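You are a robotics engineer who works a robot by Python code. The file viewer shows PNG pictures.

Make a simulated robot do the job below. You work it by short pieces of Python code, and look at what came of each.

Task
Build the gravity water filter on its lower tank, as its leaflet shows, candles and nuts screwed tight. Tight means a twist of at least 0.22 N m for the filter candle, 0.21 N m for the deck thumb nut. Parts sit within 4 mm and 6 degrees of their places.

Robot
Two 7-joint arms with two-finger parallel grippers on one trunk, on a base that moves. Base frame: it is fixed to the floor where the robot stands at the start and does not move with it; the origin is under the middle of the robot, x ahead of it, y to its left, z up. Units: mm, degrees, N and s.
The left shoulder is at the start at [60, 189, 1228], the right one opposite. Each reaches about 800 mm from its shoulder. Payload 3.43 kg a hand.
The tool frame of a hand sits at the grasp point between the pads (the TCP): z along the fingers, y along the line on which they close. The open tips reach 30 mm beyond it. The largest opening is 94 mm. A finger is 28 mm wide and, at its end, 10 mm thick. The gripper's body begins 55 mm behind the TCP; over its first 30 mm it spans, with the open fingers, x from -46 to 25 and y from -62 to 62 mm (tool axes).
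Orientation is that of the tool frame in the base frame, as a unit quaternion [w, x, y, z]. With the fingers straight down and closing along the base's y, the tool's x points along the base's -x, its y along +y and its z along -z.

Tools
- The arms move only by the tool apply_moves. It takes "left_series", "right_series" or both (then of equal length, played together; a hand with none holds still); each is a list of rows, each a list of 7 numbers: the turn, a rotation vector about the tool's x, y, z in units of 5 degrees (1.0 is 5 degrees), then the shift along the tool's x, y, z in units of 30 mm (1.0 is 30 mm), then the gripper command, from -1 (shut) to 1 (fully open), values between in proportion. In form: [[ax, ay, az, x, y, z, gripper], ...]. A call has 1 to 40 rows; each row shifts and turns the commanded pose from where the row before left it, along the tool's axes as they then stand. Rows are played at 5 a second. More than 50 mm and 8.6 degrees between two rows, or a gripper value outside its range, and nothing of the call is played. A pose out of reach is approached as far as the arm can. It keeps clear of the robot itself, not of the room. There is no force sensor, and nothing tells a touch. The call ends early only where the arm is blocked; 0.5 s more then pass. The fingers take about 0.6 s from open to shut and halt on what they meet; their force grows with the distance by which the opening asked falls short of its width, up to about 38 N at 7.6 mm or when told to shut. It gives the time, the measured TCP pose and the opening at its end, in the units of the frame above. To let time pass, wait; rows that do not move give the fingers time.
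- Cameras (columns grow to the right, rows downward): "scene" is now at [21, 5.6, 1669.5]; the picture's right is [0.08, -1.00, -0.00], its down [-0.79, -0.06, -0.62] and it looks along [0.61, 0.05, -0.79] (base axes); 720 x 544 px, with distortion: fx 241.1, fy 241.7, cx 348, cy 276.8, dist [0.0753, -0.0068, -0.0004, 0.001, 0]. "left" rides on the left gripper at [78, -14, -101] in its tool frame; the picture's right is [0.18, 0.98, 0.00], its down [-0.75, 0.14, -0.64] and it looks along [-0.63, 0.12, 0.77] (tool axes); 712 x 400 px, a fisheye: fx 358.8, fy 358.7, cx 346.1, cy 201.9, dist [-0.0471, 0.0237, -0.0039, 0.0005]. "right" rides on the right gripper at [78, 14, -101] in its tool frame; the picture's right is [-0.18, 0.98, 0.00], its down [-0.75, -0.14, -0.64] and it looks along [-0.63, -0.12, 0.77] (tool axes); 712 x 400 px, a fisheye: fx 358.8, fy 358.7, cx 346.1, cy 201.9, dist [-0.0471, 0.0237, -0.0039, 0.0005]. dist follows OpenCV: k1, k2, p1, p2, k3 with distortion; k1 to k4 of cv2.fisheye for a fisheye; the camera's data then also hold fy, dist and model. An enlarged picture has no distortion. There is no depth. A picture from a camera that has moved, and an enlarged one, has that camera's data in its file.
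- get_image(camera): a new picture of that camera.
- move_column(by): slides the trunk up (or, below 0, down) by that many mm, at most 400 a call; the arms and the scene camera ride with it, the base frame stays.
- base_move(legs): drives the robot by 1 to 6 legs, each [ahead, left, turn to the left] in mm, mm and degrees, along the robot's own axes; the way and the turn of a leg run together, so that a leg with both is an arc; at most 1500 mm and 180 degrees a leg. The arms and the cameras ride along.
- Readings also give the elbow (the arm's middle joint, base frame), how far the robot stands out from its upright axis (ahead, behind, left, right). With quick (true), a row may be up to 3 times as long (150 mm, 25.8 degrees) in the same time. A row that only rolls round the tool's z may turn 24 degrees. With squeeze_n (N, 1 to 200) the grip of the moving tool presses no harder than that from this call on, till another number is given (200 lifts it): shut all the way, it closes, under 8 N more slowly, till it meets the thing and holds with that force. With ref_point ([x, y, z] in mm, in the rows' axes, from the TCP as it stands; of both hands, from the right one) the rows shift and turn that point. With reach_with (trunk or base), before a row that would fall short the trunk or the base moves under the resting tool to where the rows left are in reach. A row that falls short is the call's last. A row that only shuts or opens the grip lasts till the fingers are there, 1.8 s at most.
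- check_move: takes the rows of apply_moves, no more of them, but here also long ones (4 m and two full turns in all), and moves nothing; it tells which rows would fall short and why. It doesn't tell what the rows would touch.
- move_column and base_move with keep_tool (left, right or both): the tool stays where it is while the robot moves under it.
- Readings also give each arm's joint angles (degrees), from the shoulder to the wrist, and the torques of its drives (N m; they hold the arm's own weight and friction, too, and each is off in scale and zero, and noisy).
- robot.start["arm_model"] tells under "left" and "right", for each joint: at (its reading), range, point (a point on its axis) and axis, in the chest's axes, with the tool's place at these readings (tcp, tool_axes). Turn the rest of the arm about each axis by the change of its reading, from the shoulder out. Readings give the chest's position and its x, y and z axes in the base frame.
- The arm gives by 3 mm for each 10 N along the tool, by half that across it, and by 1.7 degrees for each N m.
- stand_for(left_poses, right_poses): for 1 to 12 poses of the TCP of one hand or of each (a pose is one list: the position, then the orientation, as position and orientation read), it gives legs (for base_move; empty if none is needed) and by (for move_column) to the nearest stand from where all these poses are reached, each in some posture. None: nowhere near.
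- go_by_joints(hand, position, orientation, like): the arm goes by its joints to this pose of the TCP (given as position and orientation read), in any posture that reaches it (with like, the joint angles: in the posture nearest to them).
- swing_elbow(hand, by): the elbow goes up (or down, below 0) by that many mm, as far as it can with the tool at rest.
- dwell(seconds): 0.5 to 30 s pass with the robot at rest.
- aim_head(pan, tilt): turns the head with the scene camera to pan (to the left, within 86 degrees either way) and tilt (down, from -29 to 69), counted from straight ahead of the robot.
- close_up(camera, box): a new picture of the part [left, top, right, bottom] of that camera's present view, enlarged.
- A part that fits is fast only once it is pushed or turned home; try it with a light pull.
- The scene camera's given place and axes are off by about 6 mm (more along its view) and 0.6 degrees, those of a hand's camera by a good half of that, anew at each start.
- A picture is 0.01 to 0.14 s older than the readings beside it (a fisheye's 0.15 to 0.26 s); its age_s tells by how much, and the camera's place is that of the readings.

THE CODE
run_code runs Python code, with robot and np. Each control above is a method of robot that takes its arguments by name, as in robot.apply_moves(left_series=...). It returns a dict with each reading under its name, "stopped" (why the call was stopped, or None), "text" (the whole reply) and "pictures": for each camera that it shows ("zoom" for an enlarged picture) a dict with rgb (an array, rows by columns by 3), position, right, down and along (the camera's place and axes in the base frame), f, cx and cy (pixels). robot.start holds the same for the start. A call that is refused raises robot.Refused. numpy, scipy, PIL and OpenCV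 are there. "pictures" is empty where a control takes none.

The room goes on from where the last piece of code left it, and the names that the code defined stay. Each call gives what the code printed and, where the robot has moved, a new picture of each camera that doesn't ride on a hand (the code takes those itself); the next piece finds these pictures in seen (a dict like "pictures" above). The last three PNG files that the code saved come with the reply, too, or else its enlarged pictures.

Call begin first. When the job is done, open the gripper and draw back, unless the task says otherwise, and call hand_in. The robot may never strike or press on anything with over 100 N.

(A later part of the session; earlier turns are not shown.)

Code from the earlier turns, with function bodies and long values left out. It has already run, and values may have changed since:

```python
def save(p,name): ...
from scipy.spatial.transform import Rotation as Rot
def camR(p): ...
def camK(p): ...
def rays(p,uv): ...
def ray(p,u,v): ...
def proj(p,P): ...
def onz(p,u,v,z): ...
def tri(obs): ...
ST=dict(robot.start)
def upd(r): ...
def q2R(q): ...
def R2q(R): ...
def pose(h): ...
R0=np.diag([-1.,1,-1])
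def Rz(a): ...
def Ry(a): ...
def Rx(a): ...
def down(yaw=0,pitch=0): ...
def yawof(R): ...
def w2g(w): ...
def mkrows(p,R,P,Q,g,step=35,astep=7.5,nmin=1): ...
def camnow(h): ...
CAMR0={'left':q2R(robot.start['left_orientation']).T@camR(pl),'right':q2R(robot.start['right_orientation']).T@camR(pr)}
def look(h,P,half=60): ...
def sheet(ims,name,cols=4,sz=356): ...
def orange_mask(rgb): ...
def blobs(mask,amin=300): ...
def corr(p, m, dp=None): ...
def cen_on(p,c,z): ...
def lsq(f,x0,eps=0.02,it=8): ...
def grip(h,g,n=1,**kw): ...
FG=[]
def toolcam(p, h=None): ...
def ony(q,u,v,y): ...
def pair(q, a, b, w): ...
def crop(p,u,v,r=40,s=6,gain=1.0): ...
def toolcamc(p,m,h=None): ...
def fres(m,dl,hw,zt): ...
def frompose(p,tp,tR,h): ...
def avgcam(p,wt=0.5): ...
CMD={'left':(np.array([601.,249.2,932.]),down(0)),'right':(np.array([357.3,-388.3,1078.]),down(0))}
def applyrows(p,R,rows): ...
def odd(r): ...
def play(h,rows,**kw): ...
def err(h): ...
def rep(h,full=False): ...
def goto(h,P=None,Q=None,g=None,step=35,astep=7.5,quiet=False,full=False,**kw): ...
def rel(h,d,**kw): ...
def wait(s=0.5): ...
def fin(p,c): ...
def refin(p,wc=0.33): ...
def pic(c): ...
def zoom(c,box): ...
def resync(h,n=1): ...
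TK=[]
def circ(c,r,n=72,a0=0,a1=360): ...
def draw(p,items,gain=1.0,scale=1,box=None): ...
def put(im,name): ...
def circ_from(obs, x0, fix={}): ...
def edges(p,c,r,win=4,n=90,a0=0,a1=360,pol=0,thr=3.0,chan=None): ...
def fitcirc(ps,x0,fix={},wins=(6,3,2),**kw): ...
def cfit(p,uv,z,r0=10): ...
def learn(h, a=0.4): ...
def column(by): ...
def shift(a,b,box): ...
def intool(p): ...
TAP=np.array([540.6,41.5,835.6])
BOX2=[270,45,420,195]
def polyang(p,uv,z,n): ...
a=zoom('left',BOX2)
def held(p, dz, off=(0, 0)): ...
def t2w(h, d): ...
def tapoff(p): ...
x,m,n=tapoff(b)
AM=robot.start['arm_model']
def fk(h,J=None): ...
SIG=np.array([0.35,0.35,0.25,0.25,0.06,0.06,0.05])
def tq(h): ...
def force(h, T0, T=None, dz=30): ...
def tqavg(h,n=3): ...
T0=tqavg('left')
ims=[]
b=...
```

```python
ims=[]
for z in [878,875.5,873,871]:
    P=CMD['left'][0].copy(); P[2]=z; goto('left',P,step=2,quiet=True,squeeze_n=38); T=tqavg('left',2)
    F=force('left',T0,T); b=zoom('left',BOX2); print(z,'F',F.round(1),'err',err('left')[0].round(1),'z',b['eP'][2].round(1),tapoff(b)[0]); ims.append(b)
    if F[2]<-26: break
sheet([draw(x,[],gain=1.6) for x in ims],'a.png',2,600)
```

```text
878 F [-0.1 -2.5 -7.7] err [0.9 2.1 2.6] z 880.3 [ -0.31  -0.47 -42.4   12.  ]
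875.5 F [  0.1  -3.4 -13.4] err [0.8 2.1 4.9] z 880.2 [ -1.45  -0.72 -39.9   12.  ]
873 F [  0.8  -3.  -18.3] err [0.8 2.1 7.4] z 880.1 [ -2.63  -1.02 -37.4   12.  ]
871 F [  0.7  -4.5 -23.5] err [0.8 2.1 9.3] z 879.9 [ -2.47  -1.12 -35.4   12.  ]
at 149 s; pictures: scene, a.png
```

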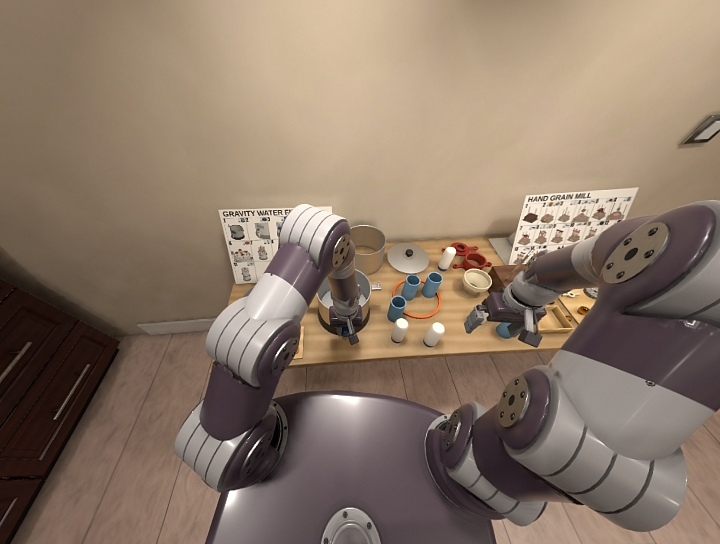

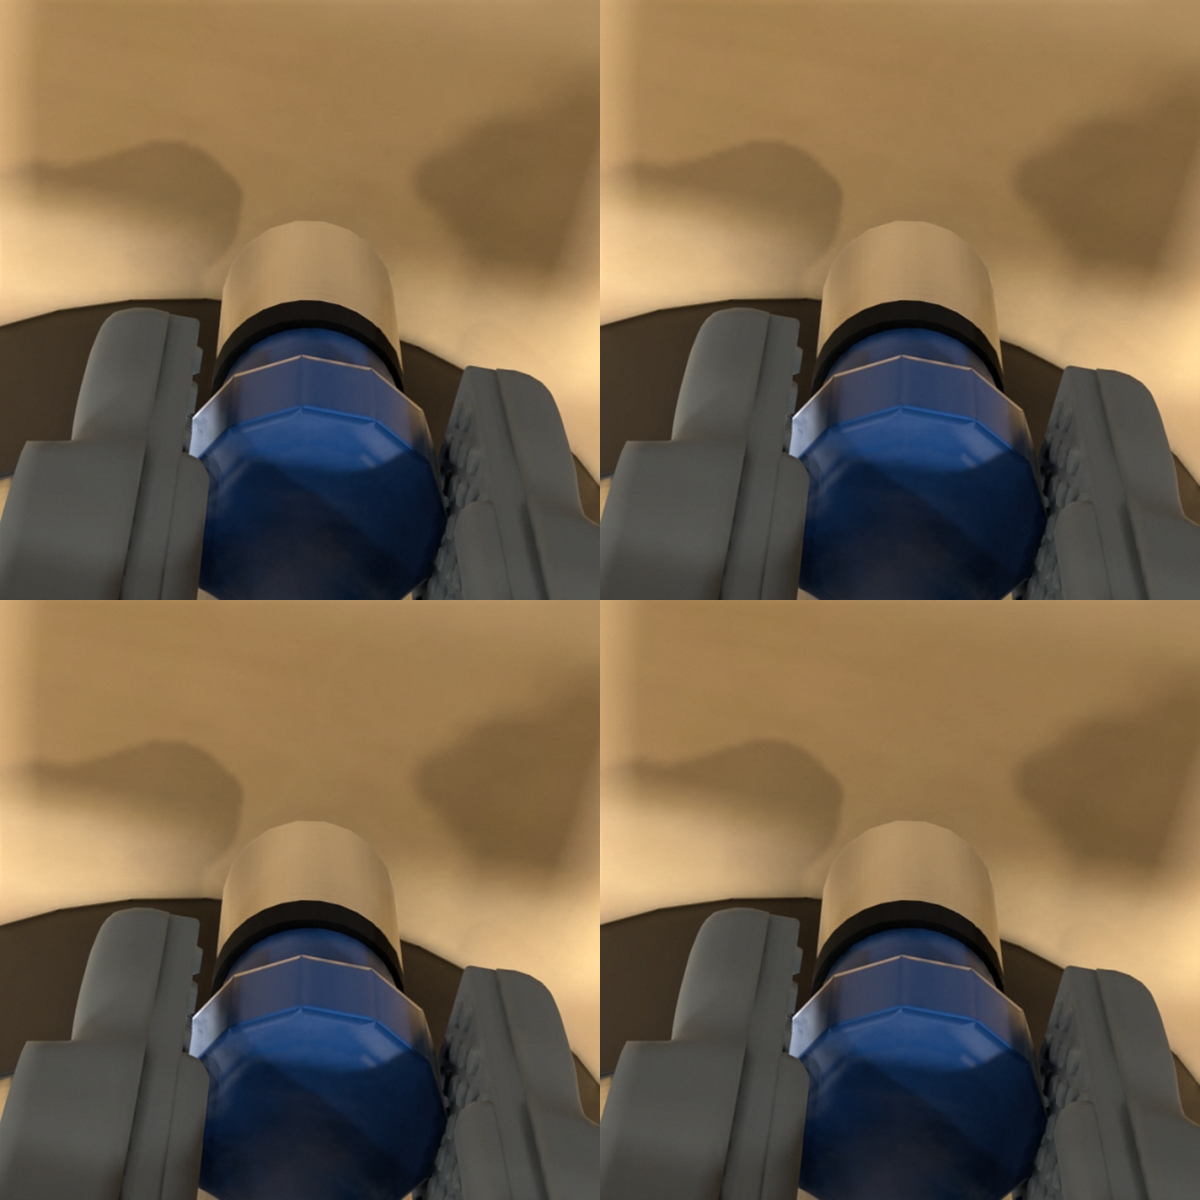

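```python
for z in [879,882]:
    P=CMD['left'][0].copy(); P[2]=z; goto('left',P,step=3,quiet=True); T=tqavg('left',2)
    print(z,'F',force('left',T0,T).round(1),'err',err('left')[0].round(1))
P[2]=879; goto('left',P,quiet=True)
grip('left',w2g(50)); wait(0.5)
rel('left',[-2,0,35],step=15,quiet=True)
goto('left',[450,30,915],g=1,quiet=True); goto('left',[450,30,875]); wait()
b=look('left',TAP+[0,0,10],45)
put(draw(b,[circ(TAP+[0,0,4.4],11.5),circ(TAP+[0,0,28.4],15)],gain=1.4),'a.png')
```

```text
879 F [-0.7 -2.4 -2.2] err [0.9 2.1 1.4]
882 F [-0.5  0.7  7. ] err [ 0.9  2.2 -1.5]
left t 156.9 cmd [450.  30. 875.] yaw 7.0 err [-0.8  0.8  0.6] [0.2 0.1 0.1] w 93.6 T [1.02, -9.36, -6.58, -1.26, -0.06, 0.15, 0.04]
at 157 s; pictures: scene, a.png
```

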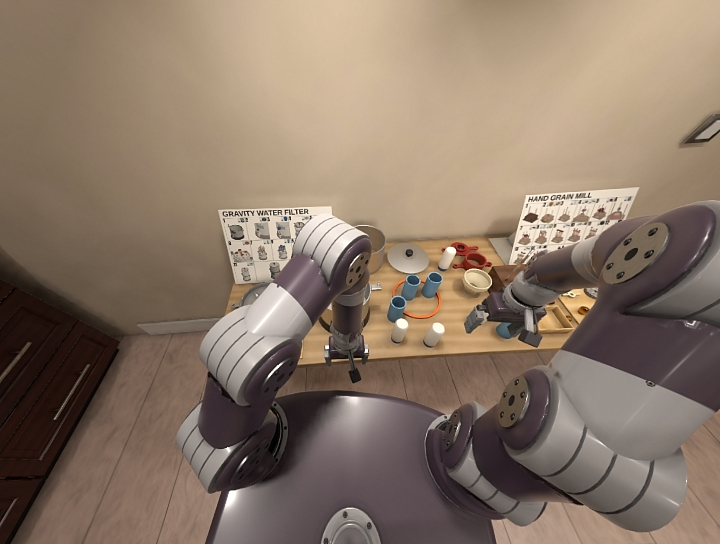

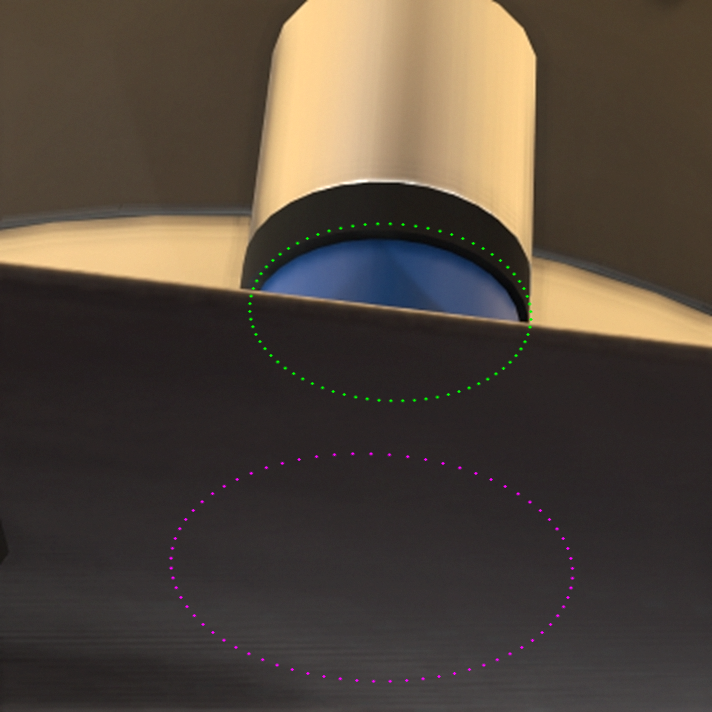

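```python
def learn(h,a=0.2):
    p,R=pose(h); q=robot.get_image(camera=h)['pictures'][h]; s=-1 if h=='left' else 1
    Rr=Rot.from_matrix(camR(q)@CAMR0[h].T).as_matrix(); p2=q['position']-Rr@np.array([78,14*s,-101.])
    P,Q=CMD[h]; e=(p+p2)/2-P
    er=(Rot.from_matrix([R,Rr]).mean()*Rot.from_matrix(Q).inv()).as_rotvec()
    CMD[h]=(P+a*e,Rot.from_rotvec(a*er).as_matrix()@Q)
    return e
def view(h,P,yaw,tgt,half=60,pitch=0,**kw):
    r=goto(h,P,down(yaw,pitch),quiet=True,**kw); wait(); e=learn(h); print(h,np.round(P),yaw,'e',e.round(1),'J',ST[h+'_joint angles'])
    if r['bad']: raise RuntimeError('short')
    return look(h,tgt,half)
goto('left',[470,30,1000],quiet=True)
print(onz(TK[0],339,160,935),onz(TK[2],190,233,935))
SL=np.array([654,173,925.]); SR=np.array([684,-57,925.])
VR=[view('left',SR+Rz(y)@np.array([-15,0,0])+[0,0,75],y,SR,40) for y in (60,-30)]
VL=[view('left',SL+Rz(y)@np.array([-15,0,0])+[0,0,75],y,SL,40) for y in (30,-70)]
sheet(VR+VL,'a.png',2,712)
```

```text
[655.13 175.61 935.  ] [688.18 -57.82 935.  ]
left [ 676.  -70. 1000.] 60 e [-1.9  1.  -2.2] J [-30.0, 52.9, -1.3, 73.1, 0.0, 55.2, 89.9]
left [ 671.  -50. 1000.] -30 e [0.6 0.8 0.1] J [-28.1, 49.1, 1.4, 76.1, 0.0, 53.3, -2.1]
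left [ 641.  166. 1000.] 30 e [-0.3 -0.  -0.7] J [-3.4, 31.6, 10.2, 99.1, -0.2, 39.0, 33.3]
left [ 649.  187. 1000.] -70 e [0.8 0.8 0.2] J [-0.2, 32.3, 10.9, 96.2, 0.0, 40.6, -69.8]
at 171 s; pictures: scene, a.png
```

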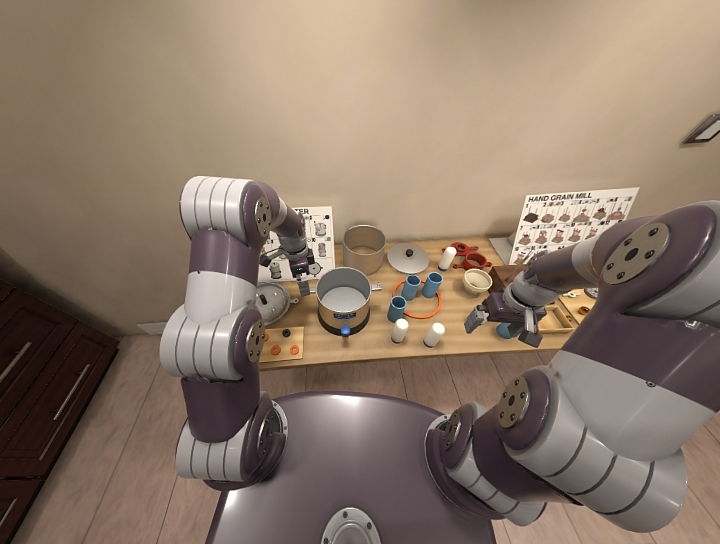

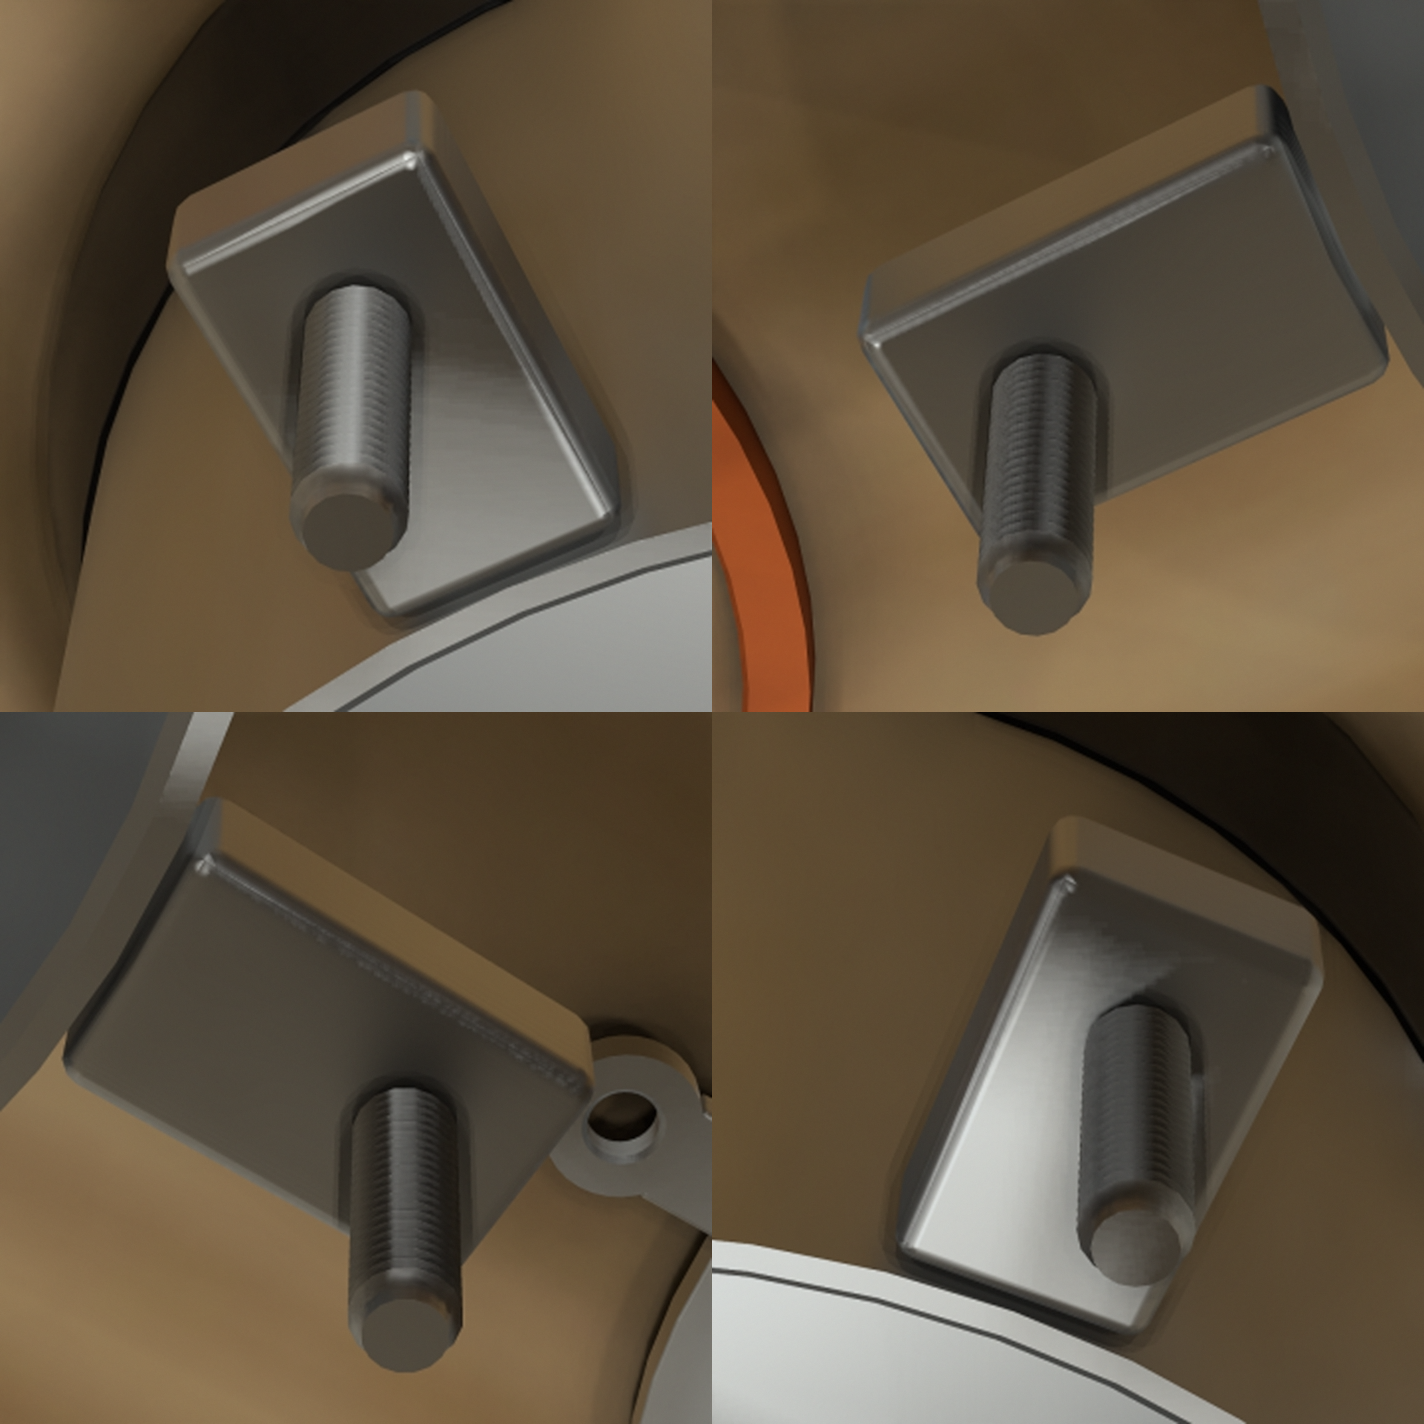

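```python
print('R top',tri([(VR[0],346,532),(VR[1],1034-712,597),(TK[2],189,234)]))
print('R base',tri([(VR[0],358,330),(VR[1],1044-712,398)]))
print('L top',tri([(VL[0],406,1335-712),(VL[1],1136-712,1246-712),(TK[0],339,163)]))
print('L base',tri([(VL[0],405,1132-712),(VL[1],1139-712,1050-712)]))
print('corner',tri([(VR[0],412,159),(VR[1],876-712,345)]),tri([(VL[0],580,1092-712),(VL[1],1069-712,885-712)]))
DC=np.array([690,365,790.])
goto('left',[640,280,1000],down(0),quiet=True)
VD=[view('left',DC+Rz(y)@np.array([-40,0,0])+[0,0,170],y,DC,165) for y in (0,80,-70)]
for p,n in zip(VD,'abc'): save(p,n+'.png')
```

```text
R top (array([684.72, -60.98, 948.38]), [0.58, 0.29, 0.29])
R base (array([684.74, -60.94, 920.99]), [0.29, 0.29])
L top (array([654.36, 177.19, 948.98]), [0.01, 0.1, 0.1])
L base (array([654.55, 177.24, 921.47]), [0.09, 0.09])
corner (array([676.85, -71.51, 919.79]), [0.12, 0.12]) (array([643.89, 185.36, 920.45]), [0.09, 0.09])
left [650. 365. 960.] 0 e [ 0.1 -0.8 -2.6] J [22.6, 42.1, 11.4, 85.8, 0.4, 40.8, -23.1]
left [683. 326. 960.] 80 e [ 0.3  0.9 -1. ] J [16.7, 44.8, 10.6, 80.7, -0.1, 44.0, 63.4]
left [676. 403. 960.] -70 e [-0.4 -0.2  0.1] J [25.3, 48.3, 10.0, 73.8, 0.0, 48.0, -95.3]
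at 184 s; pictures: scene, a.png, b.png, c.png
```

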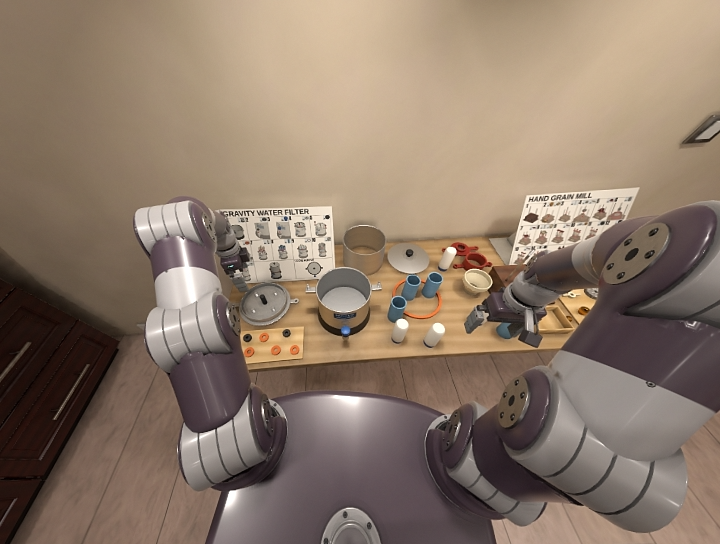

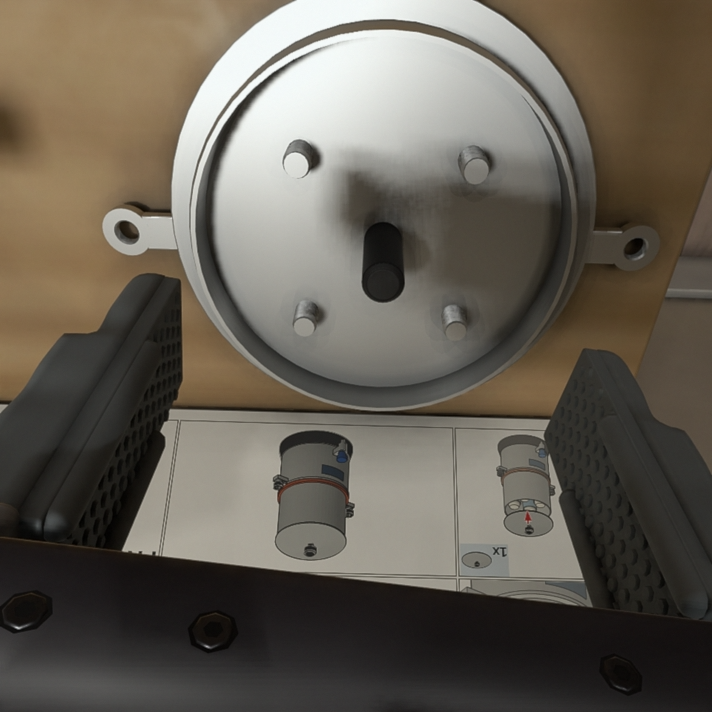

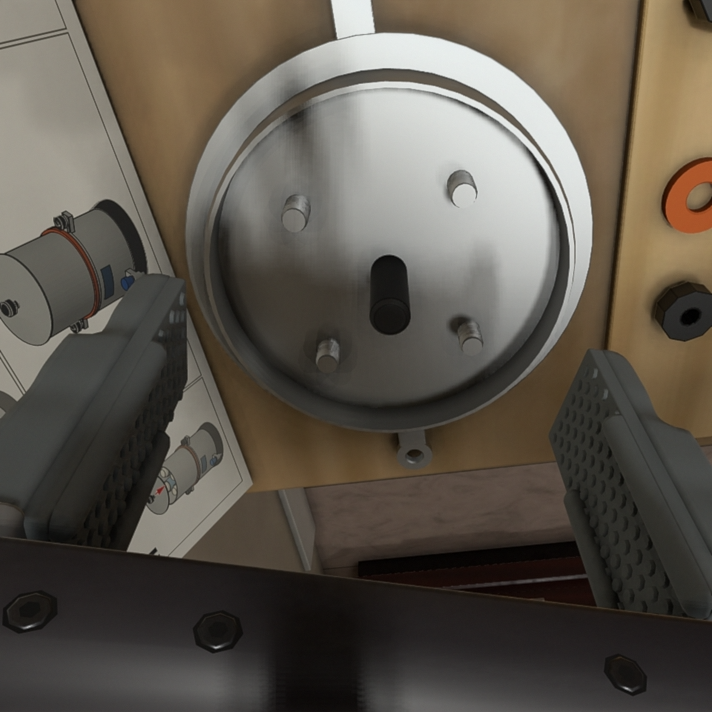

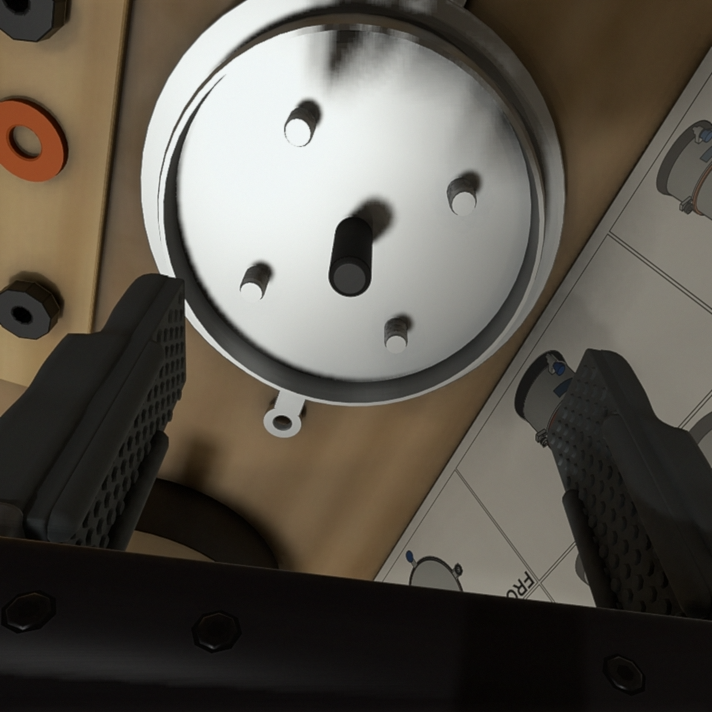

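```python
SR=np.array([684.7,-61.0,948.7]); SL=np.array([654.4,177.2,948.7]); TC=(SR+SL)/2
a,b,c=VD
H=tri([(a,383,281),(b,390,315),(c,349,275)]); print('handle',H); H=H[0]
DS=[]
for o in [[(a,296,166),(b,462,194),(c,251,291)],[(a,476,171),(b,471,343),(c,298,133)],[(a,304,326),(b,294,220),(c,395,342)],[(a,455,330),(b,327,362),(c,463,203)]]:
    t=tri(o); print('stud',t); DS.append(t[0])
E1=tri([(a,126,232),(c,282,422)]); E2=tri([(a,637,248),(b,413,456)]); print(E1,E2); E1=E1[0];E2=E2[0]
print(np.linalg.norm(E1-E2),(E1+E2)/2,np.mean(DS,0),np.degrees(np.arctan2(-(E2-E1)[0],(E2-E1)[1])))
dc=np.mean(DS,0)
x,f=circ_from([(a,[(172,200),(596,200),(185,280),(585,270),(230,60),(530,50)]),(b,[(187,240),(593,230),(400,33),(250,90),(540,95)]),(c,[(141,190),(566,200),(190,50),(520,70)])],[dc[0],dc[1],775,100]); print('flange',x,f)
x2,f=circ_from([(a,[(190,220),(578,210),(385,30),(385,411),(260,80),(510,75)]),(b,[(205,260),(575,250),(385,81),(390,431)]),(c,[(158,210),(546,215),(350,406)])],[dc[0],dc[1],790,88]); print('collar',x2,f)
print('floor',circ_from([(a,[(213,220),(561,220),(385,386),(280,345),(500,335)]),(b,[(229,260),(558,250),(390,407)]),(c,[(178,200),(531,200),(350,378)])],[dc[0],dc[1],775,85]))
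print('handle r',cfit(a,[(362,280),(404,282),(383,302)],H[2]))
```

```text
handle (array([678.78, 371.64, 817.21]), [0.23, 0.32, 0.17])
stud (array([648.46, 329.28, 789.31]), [0.14, 0.5, 0.57])
stud (array([637.03, 402.3 , 788.54]), [0.4, 0.25, 0.26])
stud (array([721.04, 340.87, 789.76]), [0.37, 0.24, 0.34])
stud (array([710.08, 413.79, 788.87]), [0.08, 0.05, 0.05])
(array([697.62, 252.33, 771.98]), [0.03, 0.03]) (array([661.16, 492.33, 770.56]), [0.53, 0.53])
242.74915365714898 [679.39 372.33 771.27] [679.15 371.56 789.12] 8.637233980827887
flange [679.52 371.58 779.02  96.42] [-0.62  0.03  0.2   0.5  -1.35 -0.95 -1.58  0.13  1.41  0.06  1.5  -0.36  0.37  0.5  -0.53]
collar [679.1  371.89 793.03  84.69] [ 0.29  0.25  0.11 -0.05 -1.11  0.08 -0.57  0.05 -0.15 -1.13 -0.03  0.59  0.43]
floor (array([677.81, 372.97, 773.81,  80.35]), array([ 0.01,  0.35,  2.34, -0.91, -2.01, -1.76,  0.06, -0.21, -0.18,  2.39,  1.21]))
handle r [679.4  371.53 817.21   8.78]
at 184 s; pictures: none, as the robot has not moved
```

```python
for z in (772,773,774):
    e1=onz(a,126,232,z); e2=onz(a,637,248,z); print(z,e1,e2,np.linalg.norm(e1-e2),np.degrees(np.arctan2(-(e2-e1)[0],(e2-e1)[1])))
DK=np.array([679.2,371.6,817.2])
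goto('left',[679.2,371.6,900],down(8.8),g=w2g(44),quiet=True); wait(); print(learn('left'))
goto('left',[679.2,371.6,811],step=20); wait(); print(learn('left'))
d1=zoom('left',[260,100,440,280]); q=intool(d1)
print(fitcirc([q],[0,0,817.2-811,9],{2:6.2},wins=(15,6,3),a0=-80,a1=80))
put(draw(q,[circ([0,0,6.2],9),circ([0,0,-38],9)],gain=1.5),'a.png')
```

```text
772 [697.58 252.36 772.  ] [660.31 491.14 772.  ] 241.67309920376917 8.87092537253799
773 [697.13 252.7  773.  ] [660.   490.64 773.  ] 240.8271317217317 8.870925372537975
774 [696.69 253.03 774.  ] [659.68 490.15 774.  ] 239.98116423969412 8.870925372537991
[ 0.05 -0.41 -0.09]
left t 189.0 cmd [679.2 371.6 811. ] yaw 8.8 err [ 0.3  1.1 -1.2] [ 0.1  0.1 -0.1] w 43.8 T [0.63, -14.93, -9.78, -3.41, 0.03, 0.04, -0.03]
[ 0.16  1.37 -1.28]
(array([ 0.81, -0.3 ,  6.2 ,  9.17]), 0.03, 90)
at 189 s; pictures: scene, a.png
```

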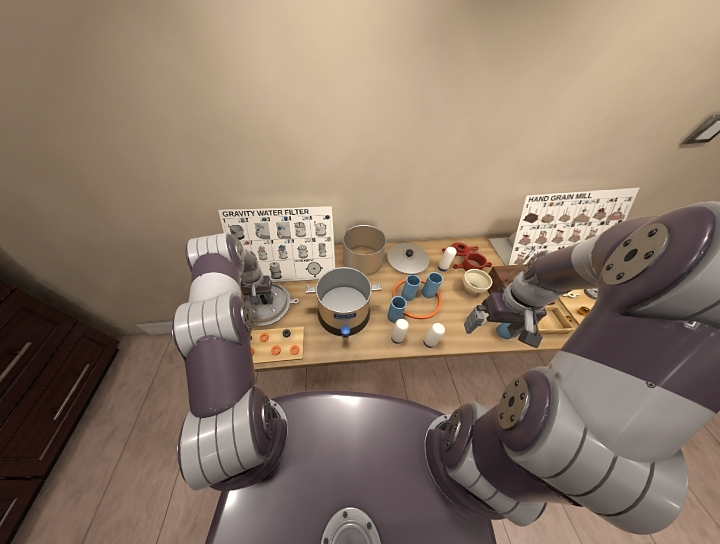

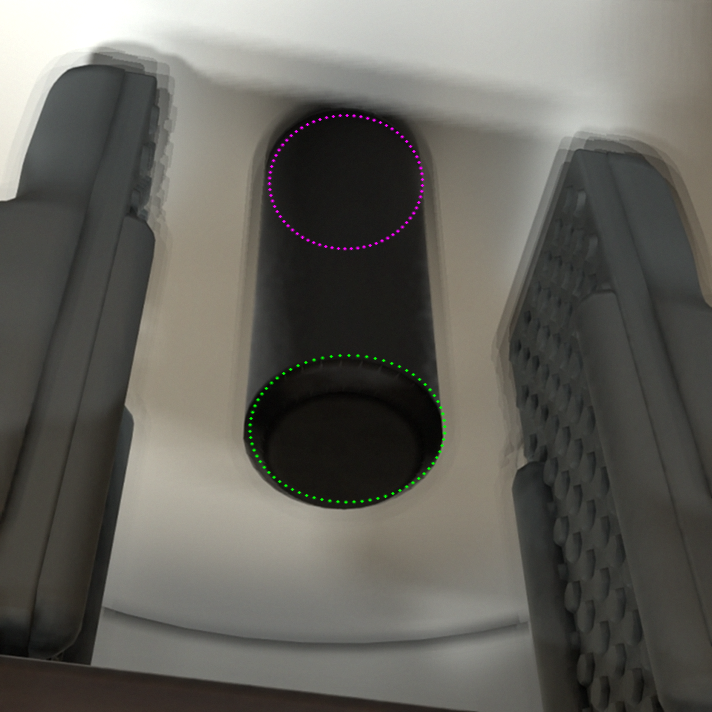

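```python
T0=tqavg('left',2)
grip('left',-1,squeeze_n=60); wait(0.5); rep('left')
def earpics(h='left',dz=-37,half=32):
    P,Q=CMD[h]; return [look(h,P+t2w(h,[0,s*120,dz]),half) for s in(-1,1)]
ea=earpics(); 
rel('left',[0,0,25],step=6); T=tqavg('left',2); print('F',force('left',T0,T))
eb=earpics(); full=pic('left')
sheet([draw(intool(p),[circ([0,s*120,-37],5),circ([0,s*120,-37],10)],gain=1.2) for p,s in zip(ea+eb,(-1,1,-1,1))],'a.png',2,600); save(full,'b.png')
```

```text
left t 191.6 cmd [679.2 371.9 810.7] yaw 8.8 err [ 0.4  0.  -0.1] [ 0.1  0.1 -0.1] w 17.5 T [0.69, -15.18, -10.68, -3.76, -0.13, 0.47, 0.07]
left t 193.0 cmd [679.2 371.9 835.7] yaw 8.8 err [-0.1  0.9  0.8] [ 0.1  0.2 -0.1] w 17.5 T [1.19, -18.24, -11.94, -4.07, 0.07, 0.16, -0.06]
F [0.15 0.27 5.66]
at 194 s; pictures: scene, a.png, b.png
```

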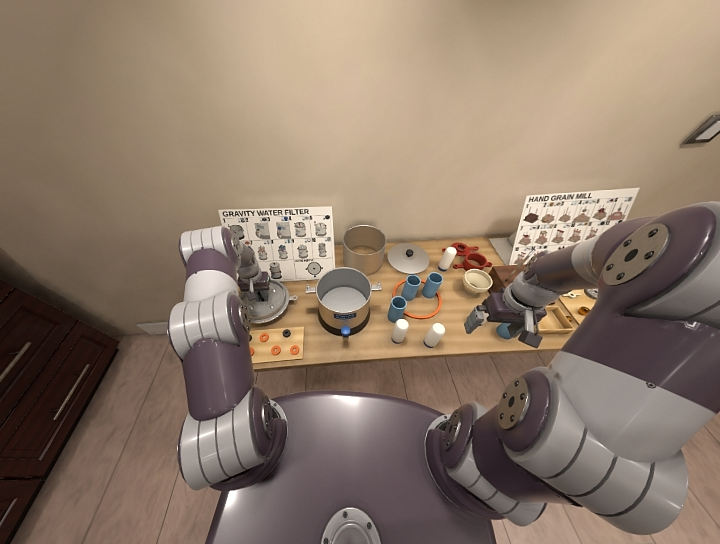

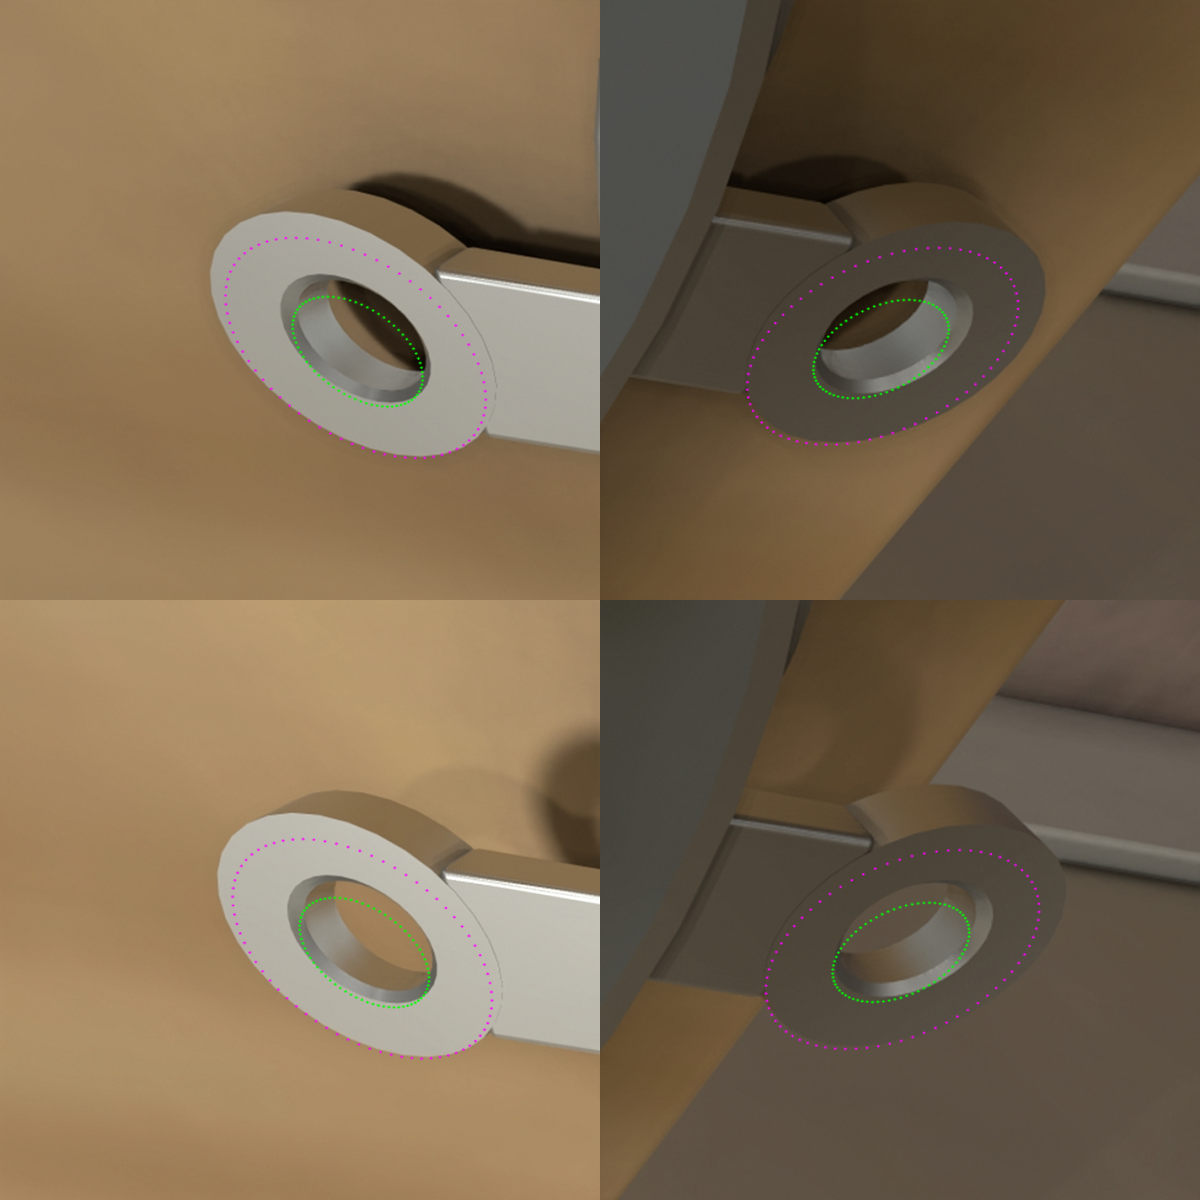

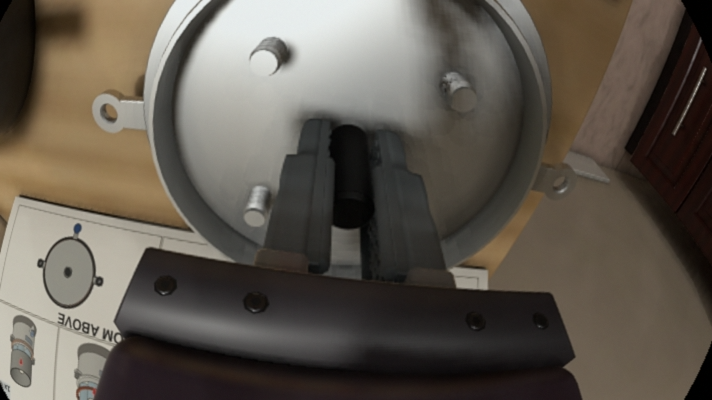

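```python
def earpos(ps,z0=-36.3):
    qs=[intool(p) for p in ps]; out=[]
    for q,s in zip(qs,(-1,1)):
        x=fitcirc([q],[0,s*120,z0,11],{2:z0},wins=(14,6,3),a0=-70 if s<0 else 0,a1=0 if s<0 else 70)
        x=fitcirc([q],[0,s*120,z0,5.7],{2:z0},wins=(12,5,3)); out.append(x[0])
    return out
k=712/600
for z0 in(-37,-36.3,-35.5):
    e1=cfit(intool(eb[0]),np.array([(218,278),(290,213),(502,390),(432,456),(400,243),(300,400)])*k,z0)
    e2=cfit(intool(eb[1]),np.array([(765-600,395),(835-600,448),(960-600,412),(1066-600,285),(990-600,226),(900-600,244)])*k,z0)
    print(z0,e1,e2,np.linalg.norm((e1-e2)[:2]))
rel('left',[-15,0,60],step=20,quiet=True)
column(90)
goto('left',[660,340,1035],step=25,quiet=True)
goto('left',[*TC[:2],1035],down(7.25),step=25,full=True); wait(); print(learn('left'))
goto('left',[*TC[:2],1003],step=10); wait(); print(learn('left'))
ec=earpics(half=40,dz=-48)
sheet([draw(p,[circ(S,2.8),circ(S-[0,0,28],4)],gain=1.2) for p,S in zip(ec,(SR,SL))],'a.png',2,712)
```

```text
-37 [  -1.52 -119.46  -37.     10.87] [ -1.24 120.12 -37.    10.9 ] 239.57703915514725
-36.3 [  -1.92 -118.92  -36.3    10.81] [ -1.64 119.42 -36.3   10.85] 238.3482164610575
-35.5 [  -2.38 -118.32  -35.5    10.75] [ -2.11 118.63 -35.5   10.78] 236.94385630789853
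[] [-824.0, 166.0]
left [ 0.13  2.11 -1.37]
right [ 1.39  0.84 -0.02]
left t 201.6 cmd [ 669.6   58.1 1035. ] yaw 7.2 err [ 1.9 -2.2  1.8] [ 0.1 -0.2  0.3] w 17.5 T [0.78, -16.64, -12.05, -5.04, -0.01, 0.18, 0.0] J [-16.8, 44.6, 10.1, 85.8, -0.3, 39.2, 24.4]
[ 1.43 -2.33  1.3 ]
left t 203.4 cmd [ 669.6   58.1 1003. ] yaw 7.3 err [-0.3  0.7 -0.2] [ 0.1 -0.2  0.3] w 17.5 T [1.02, -16.12, -12.03, -4.91, 0.0, 0.19, 0.0]
[-0.23  0.35  0.02]
at 204 s; pictures: scene, a.png
```

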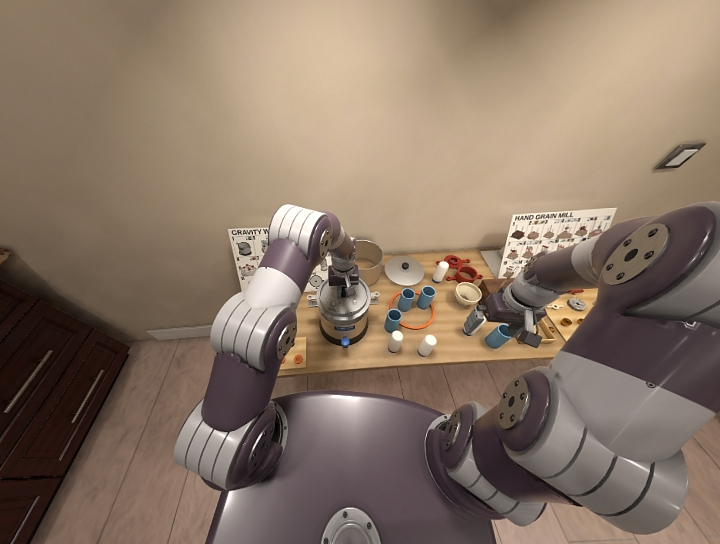

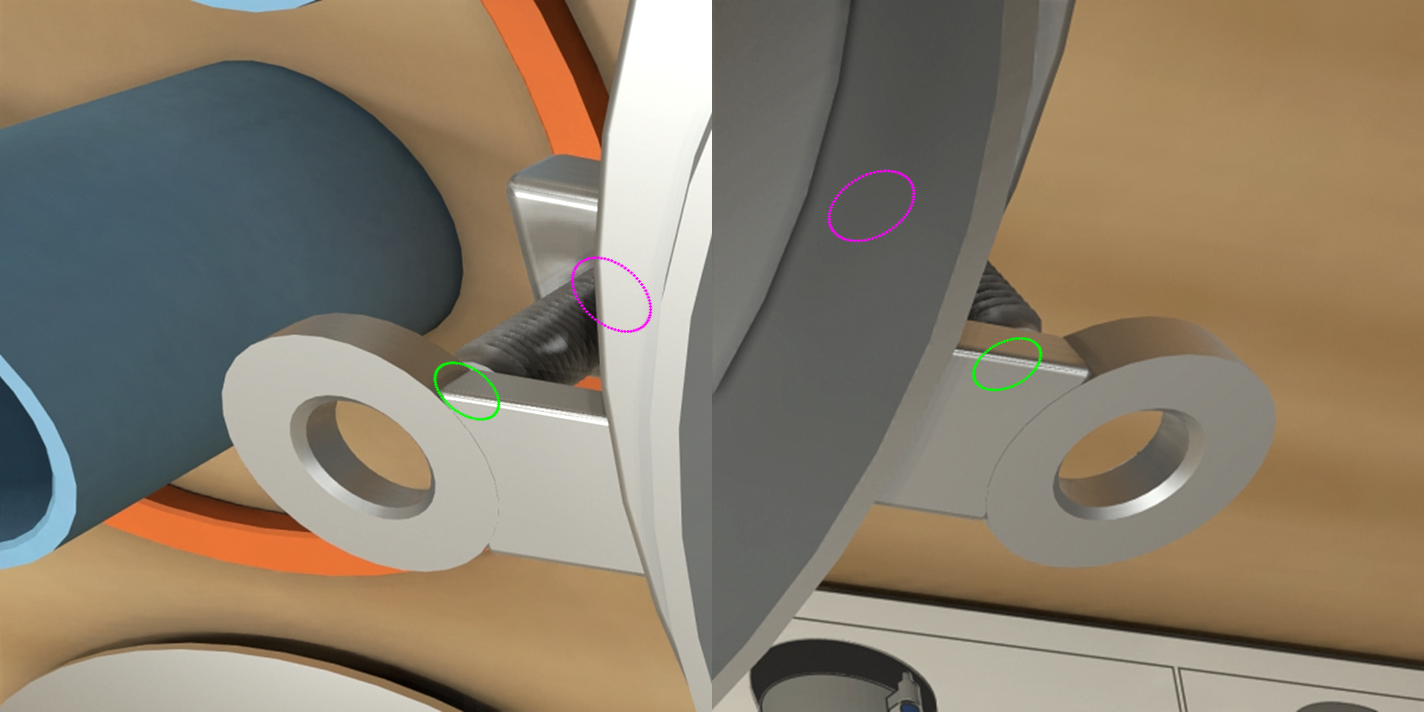

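```python
P=TC+t2w('left',[1.25,-0.35,0]); P[2]=996
goto('left',P,step=4); T0=tqavg('left',2)
ims=[]
for z in [993,990,987]:
    P[2]=z; goto('left',P,step=2,quiet=True); T=tqavg('left',2); F=force('left',T0,T)
    print(z,'F',F.round(1),'T7',(T-T0)[6].round(2),'err',*[e.round(1) for e in err('left')])
    ec=earpics(half=26,dz=-40); ims+=[draw(p,[circ(S,2.8)],gain=1.2) for p,S in zip(ec,(SR,SL))]
    if F[2]<-6: break
sheet(ims,'a.png',2,450)
```

```text
left t 204.6 cmd [670.8  57.9 996. ] yaw 7.4 err [ 0.9 -0.6  1.4] [ 0.1 -0.2  0.2] w 17.5 T [0.5, -16.98, -11.73, -4.47, 0.01, 0.03, 0.03]
993 F [-0.2  0.2  0.2] T7 0.0 err [ 0.5 -0.5  1.8] [ 0.1 -0.2  0.2]
990 F [-0.1  0.2 -0.2] T7 0.02 err [-0.7 -1.5  1.2] [ 0.1 -0.2  0.2]
987 F [-0.1  0.1  0.1] T7 -0.02 err [ 0.1 -0.2  0.4] [ 0.1 -0.2  0.2]
at 211 s; pictures: scene, a.png
```

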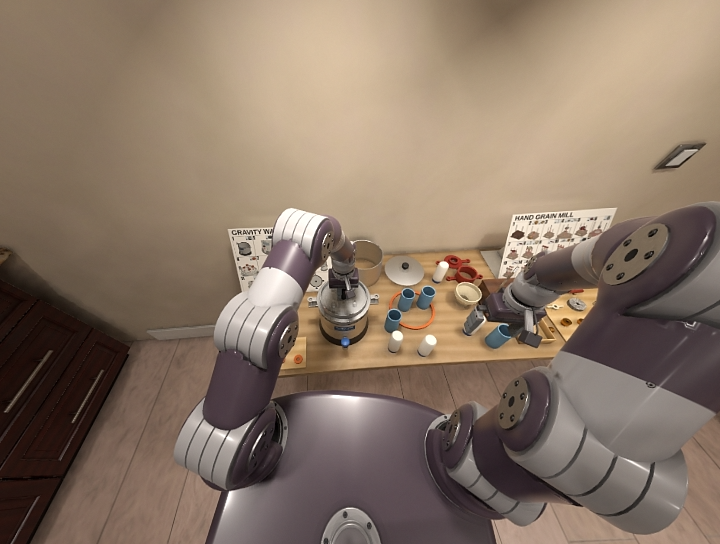

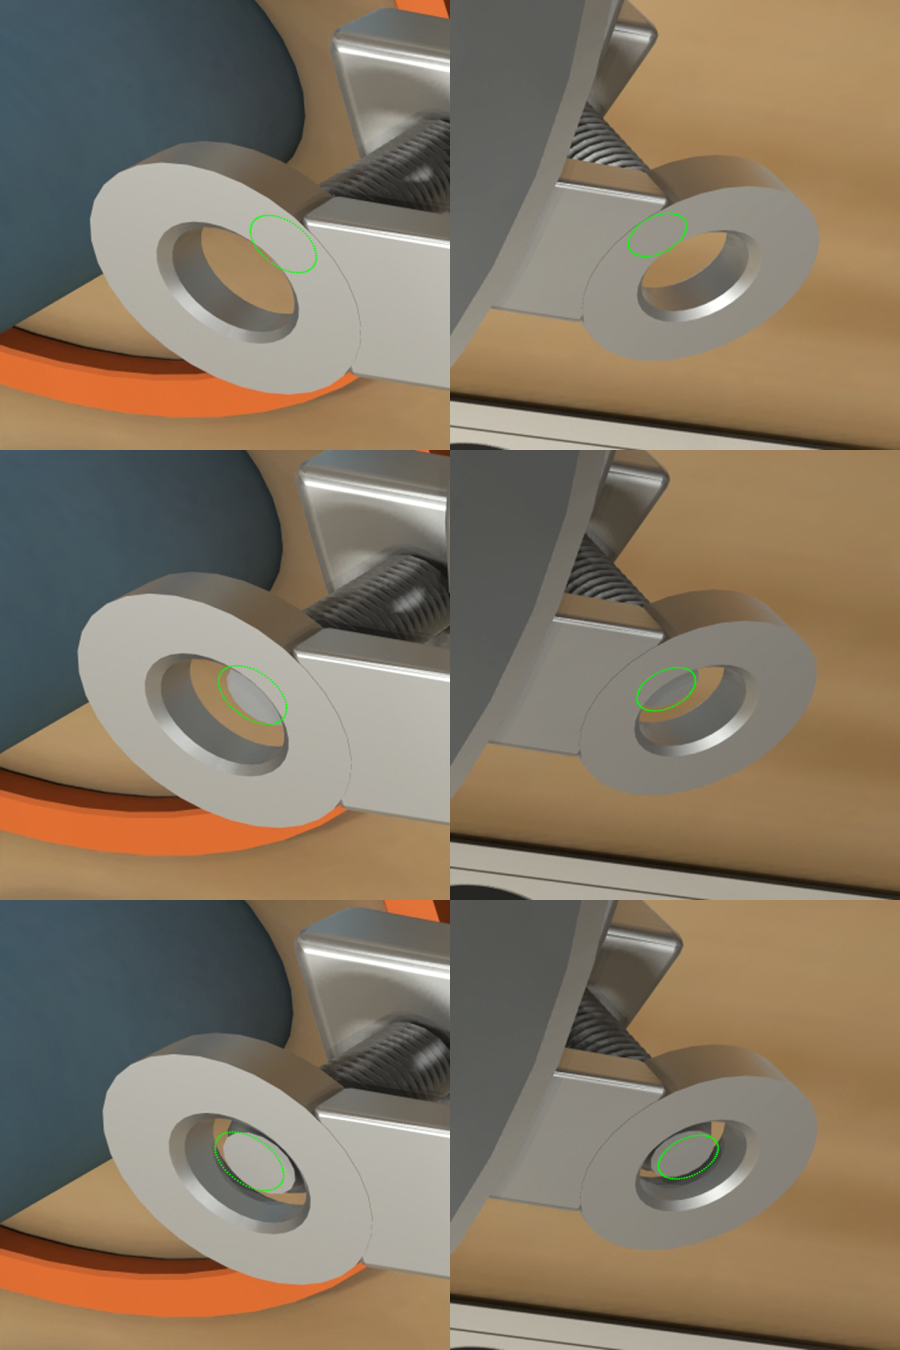

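```python
def descend(h,zs,T0,flim=6,step=3,dz=30):
    for z in zs:
        P=CMD[h][0].copy(); P[2]=z; r=goto(h,P,step=step,quiet=True); T=(tq(h)+tqavg(h,1))/2; F=force(h,T0,T,dz)
        print('z %.1f'%z,'F',F.round(1),'T7 %.2f'%(T-T0)[6],'err',*[e.round(1) for e in err(h)],'w',ST[h+'_gripper_width'])
        if F[2]<-flim or r['bad']: return False
    return True
descend('left',[980,973,969,966,963.5,961.5,960],T0,flim=11)
ec=earpics(half=40,dz=-30); sheet([draw(p,[circ(S,2.8)],gain=1.2) for p,S in zip(ec,(SR,SL))],'a.png',2,600)
```

```text
z 980.0 F [-0.1  0.1  0.1] T7 -0.04 err [ 0.5 -0.3  1. ] [ 0.1 -0.2  0.2] w 17.5
z 973.0 F [-0.4 -0.   0.3] T7 0.01 err [-0.3 -0.1  2.5] [ 0.1 -0.2  0.2] w 17.5
z 969.0 F [-0.2  0.1  0.2] T7 -0.01 err [0.2 0.7 0.3] [ 0.1 -0.2  0.2] w 17.5
z 966.0 F [ 0.1 -0.3  0.3] T7 -0.04 err [ 0.1 -0.4  2.6] [ 0.1 -0.2  0.2] w 17.5
z 963.5 F [ 0.1  0.2 -0.3] T7 -0.03 err [1.  1.2 1.4] [ 0.1 -0.2  0.2] w 17.5
z 961.5 F [-0.1 -0.1 -0.2] T7 -0.04 err [ 0.8 -1.8  1.4] [ 0.1 -0.   0.1] w 17.5
z 960.0 F [ 1.6 -0.6 -5.1] T7 0.06 err [ 0.4 -1.5  2.6] [0.1 0.1 0.1] w 17.5
at 219 s; pictures: scene, a.png
```

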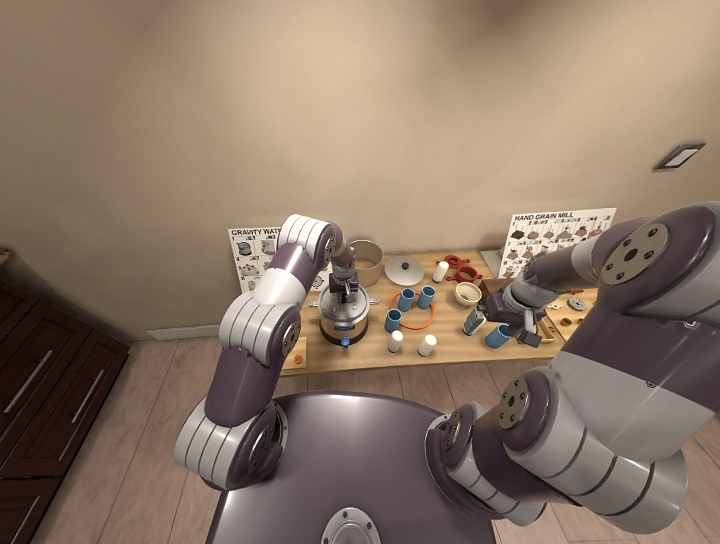

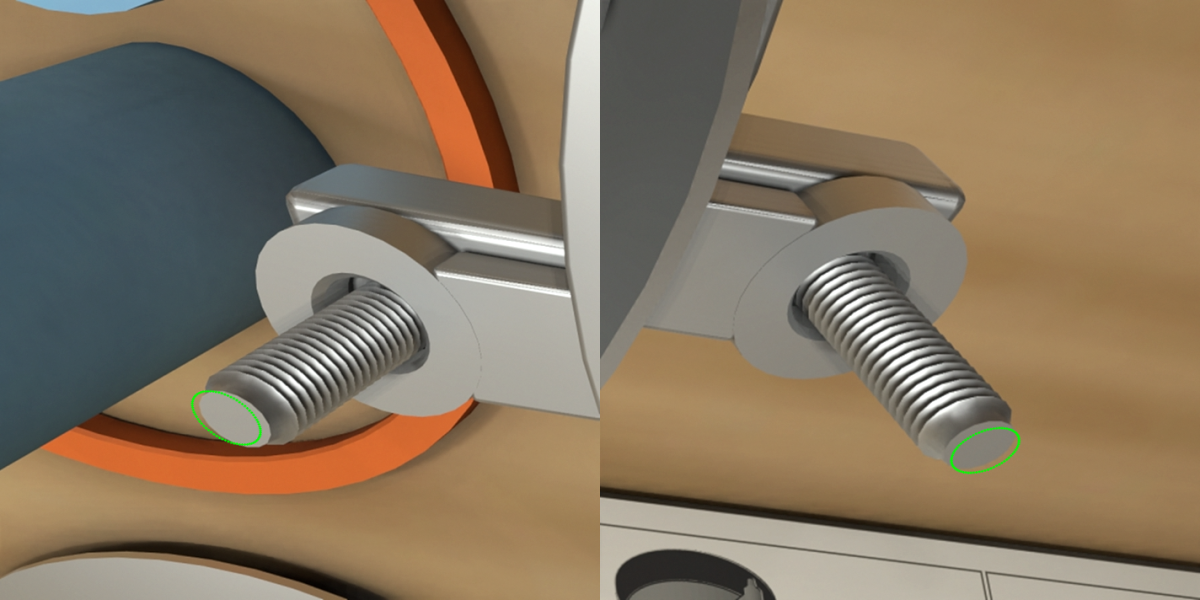

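```python
rel('left',[0,0,1],quiet=True)
grip('left',w2g(44)); wait(0.5)
rel('left',[0,0,75],step=20,quiet=True)
column(-60)
goto('left',[560,200,990],down(-13.2),quiet=True)
N1=np.array([554.6,257.0,784.]); 
goto('left',[554.6,257,900],quiet=True); wait(); print(learn('left'))
goto('left',[554.6,257,830],g=w2g(46),full=True); wait(); print(learn('left'))
n1=look('left',N1,60)
def poly(c,r,n,a0,k=6):
    a=np.radians(a0+np.arange(n+1)*360/n); V=np.c_[c[0]+r*np.cos(a),c[1]+r*np.sin(a),np.full(n+1,c[2])]
    return np.concatenate([np.linspace(V[i],V[i+1],k,endpoint=False) for i in range(n)])
put(draw(n1,[poly(N1,14,10,-13.2),poly(N1-[0,0,15.5],14,10,-13.2)],gain=1.5),'a.png')
q=intool(FG[3]|{'cam':'left'})
def onx(q,u,v,x):
    d=ray(q,u,v); return q['position']+d*(x-q['position'][0])/d[0]
print([onx(q,u,v,-14).round(1) for u,v in [(300,302),(287,302),(412,316),(440,326),(265,440),(468,470),(250,500),(490,520)]])
```

```text
[] [-764.0, 226.0]
left [-1.13  0.28  0.61]
right [ 0.1  -1.27 -0.07]
[0.61 2.54 0.07]
left t 228.9 cmd [554.6 257.  830. ] yaw -13.2 err [ 2.   0.9 -0.3] [ 0.1 -0.2 -0.1] w 45.8 T [0.18, -11.49, -7.71, -1.27, -0.05, 0.23, 0.03] J [11.8, 48.1, 28.4, 99.5, -0.7, 3.7, -24.4]
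[ 1.73  0.87 -0.57]
[array([-14. , -11.4,  -1.2]), array([-14. , -13.6,  -0.6]), array([-14. ,   8.7,  -2.4]), array([-14. ,  13.7,  -0.6]), array([-14. , -14.4,  33.3]), array([-14. ,  14. ,  33.9]), array([-14. , -15.3,  44. ]), array([-14. ,  15.8,  42.4])]
at 229 s; pictures: scene, a.png
```

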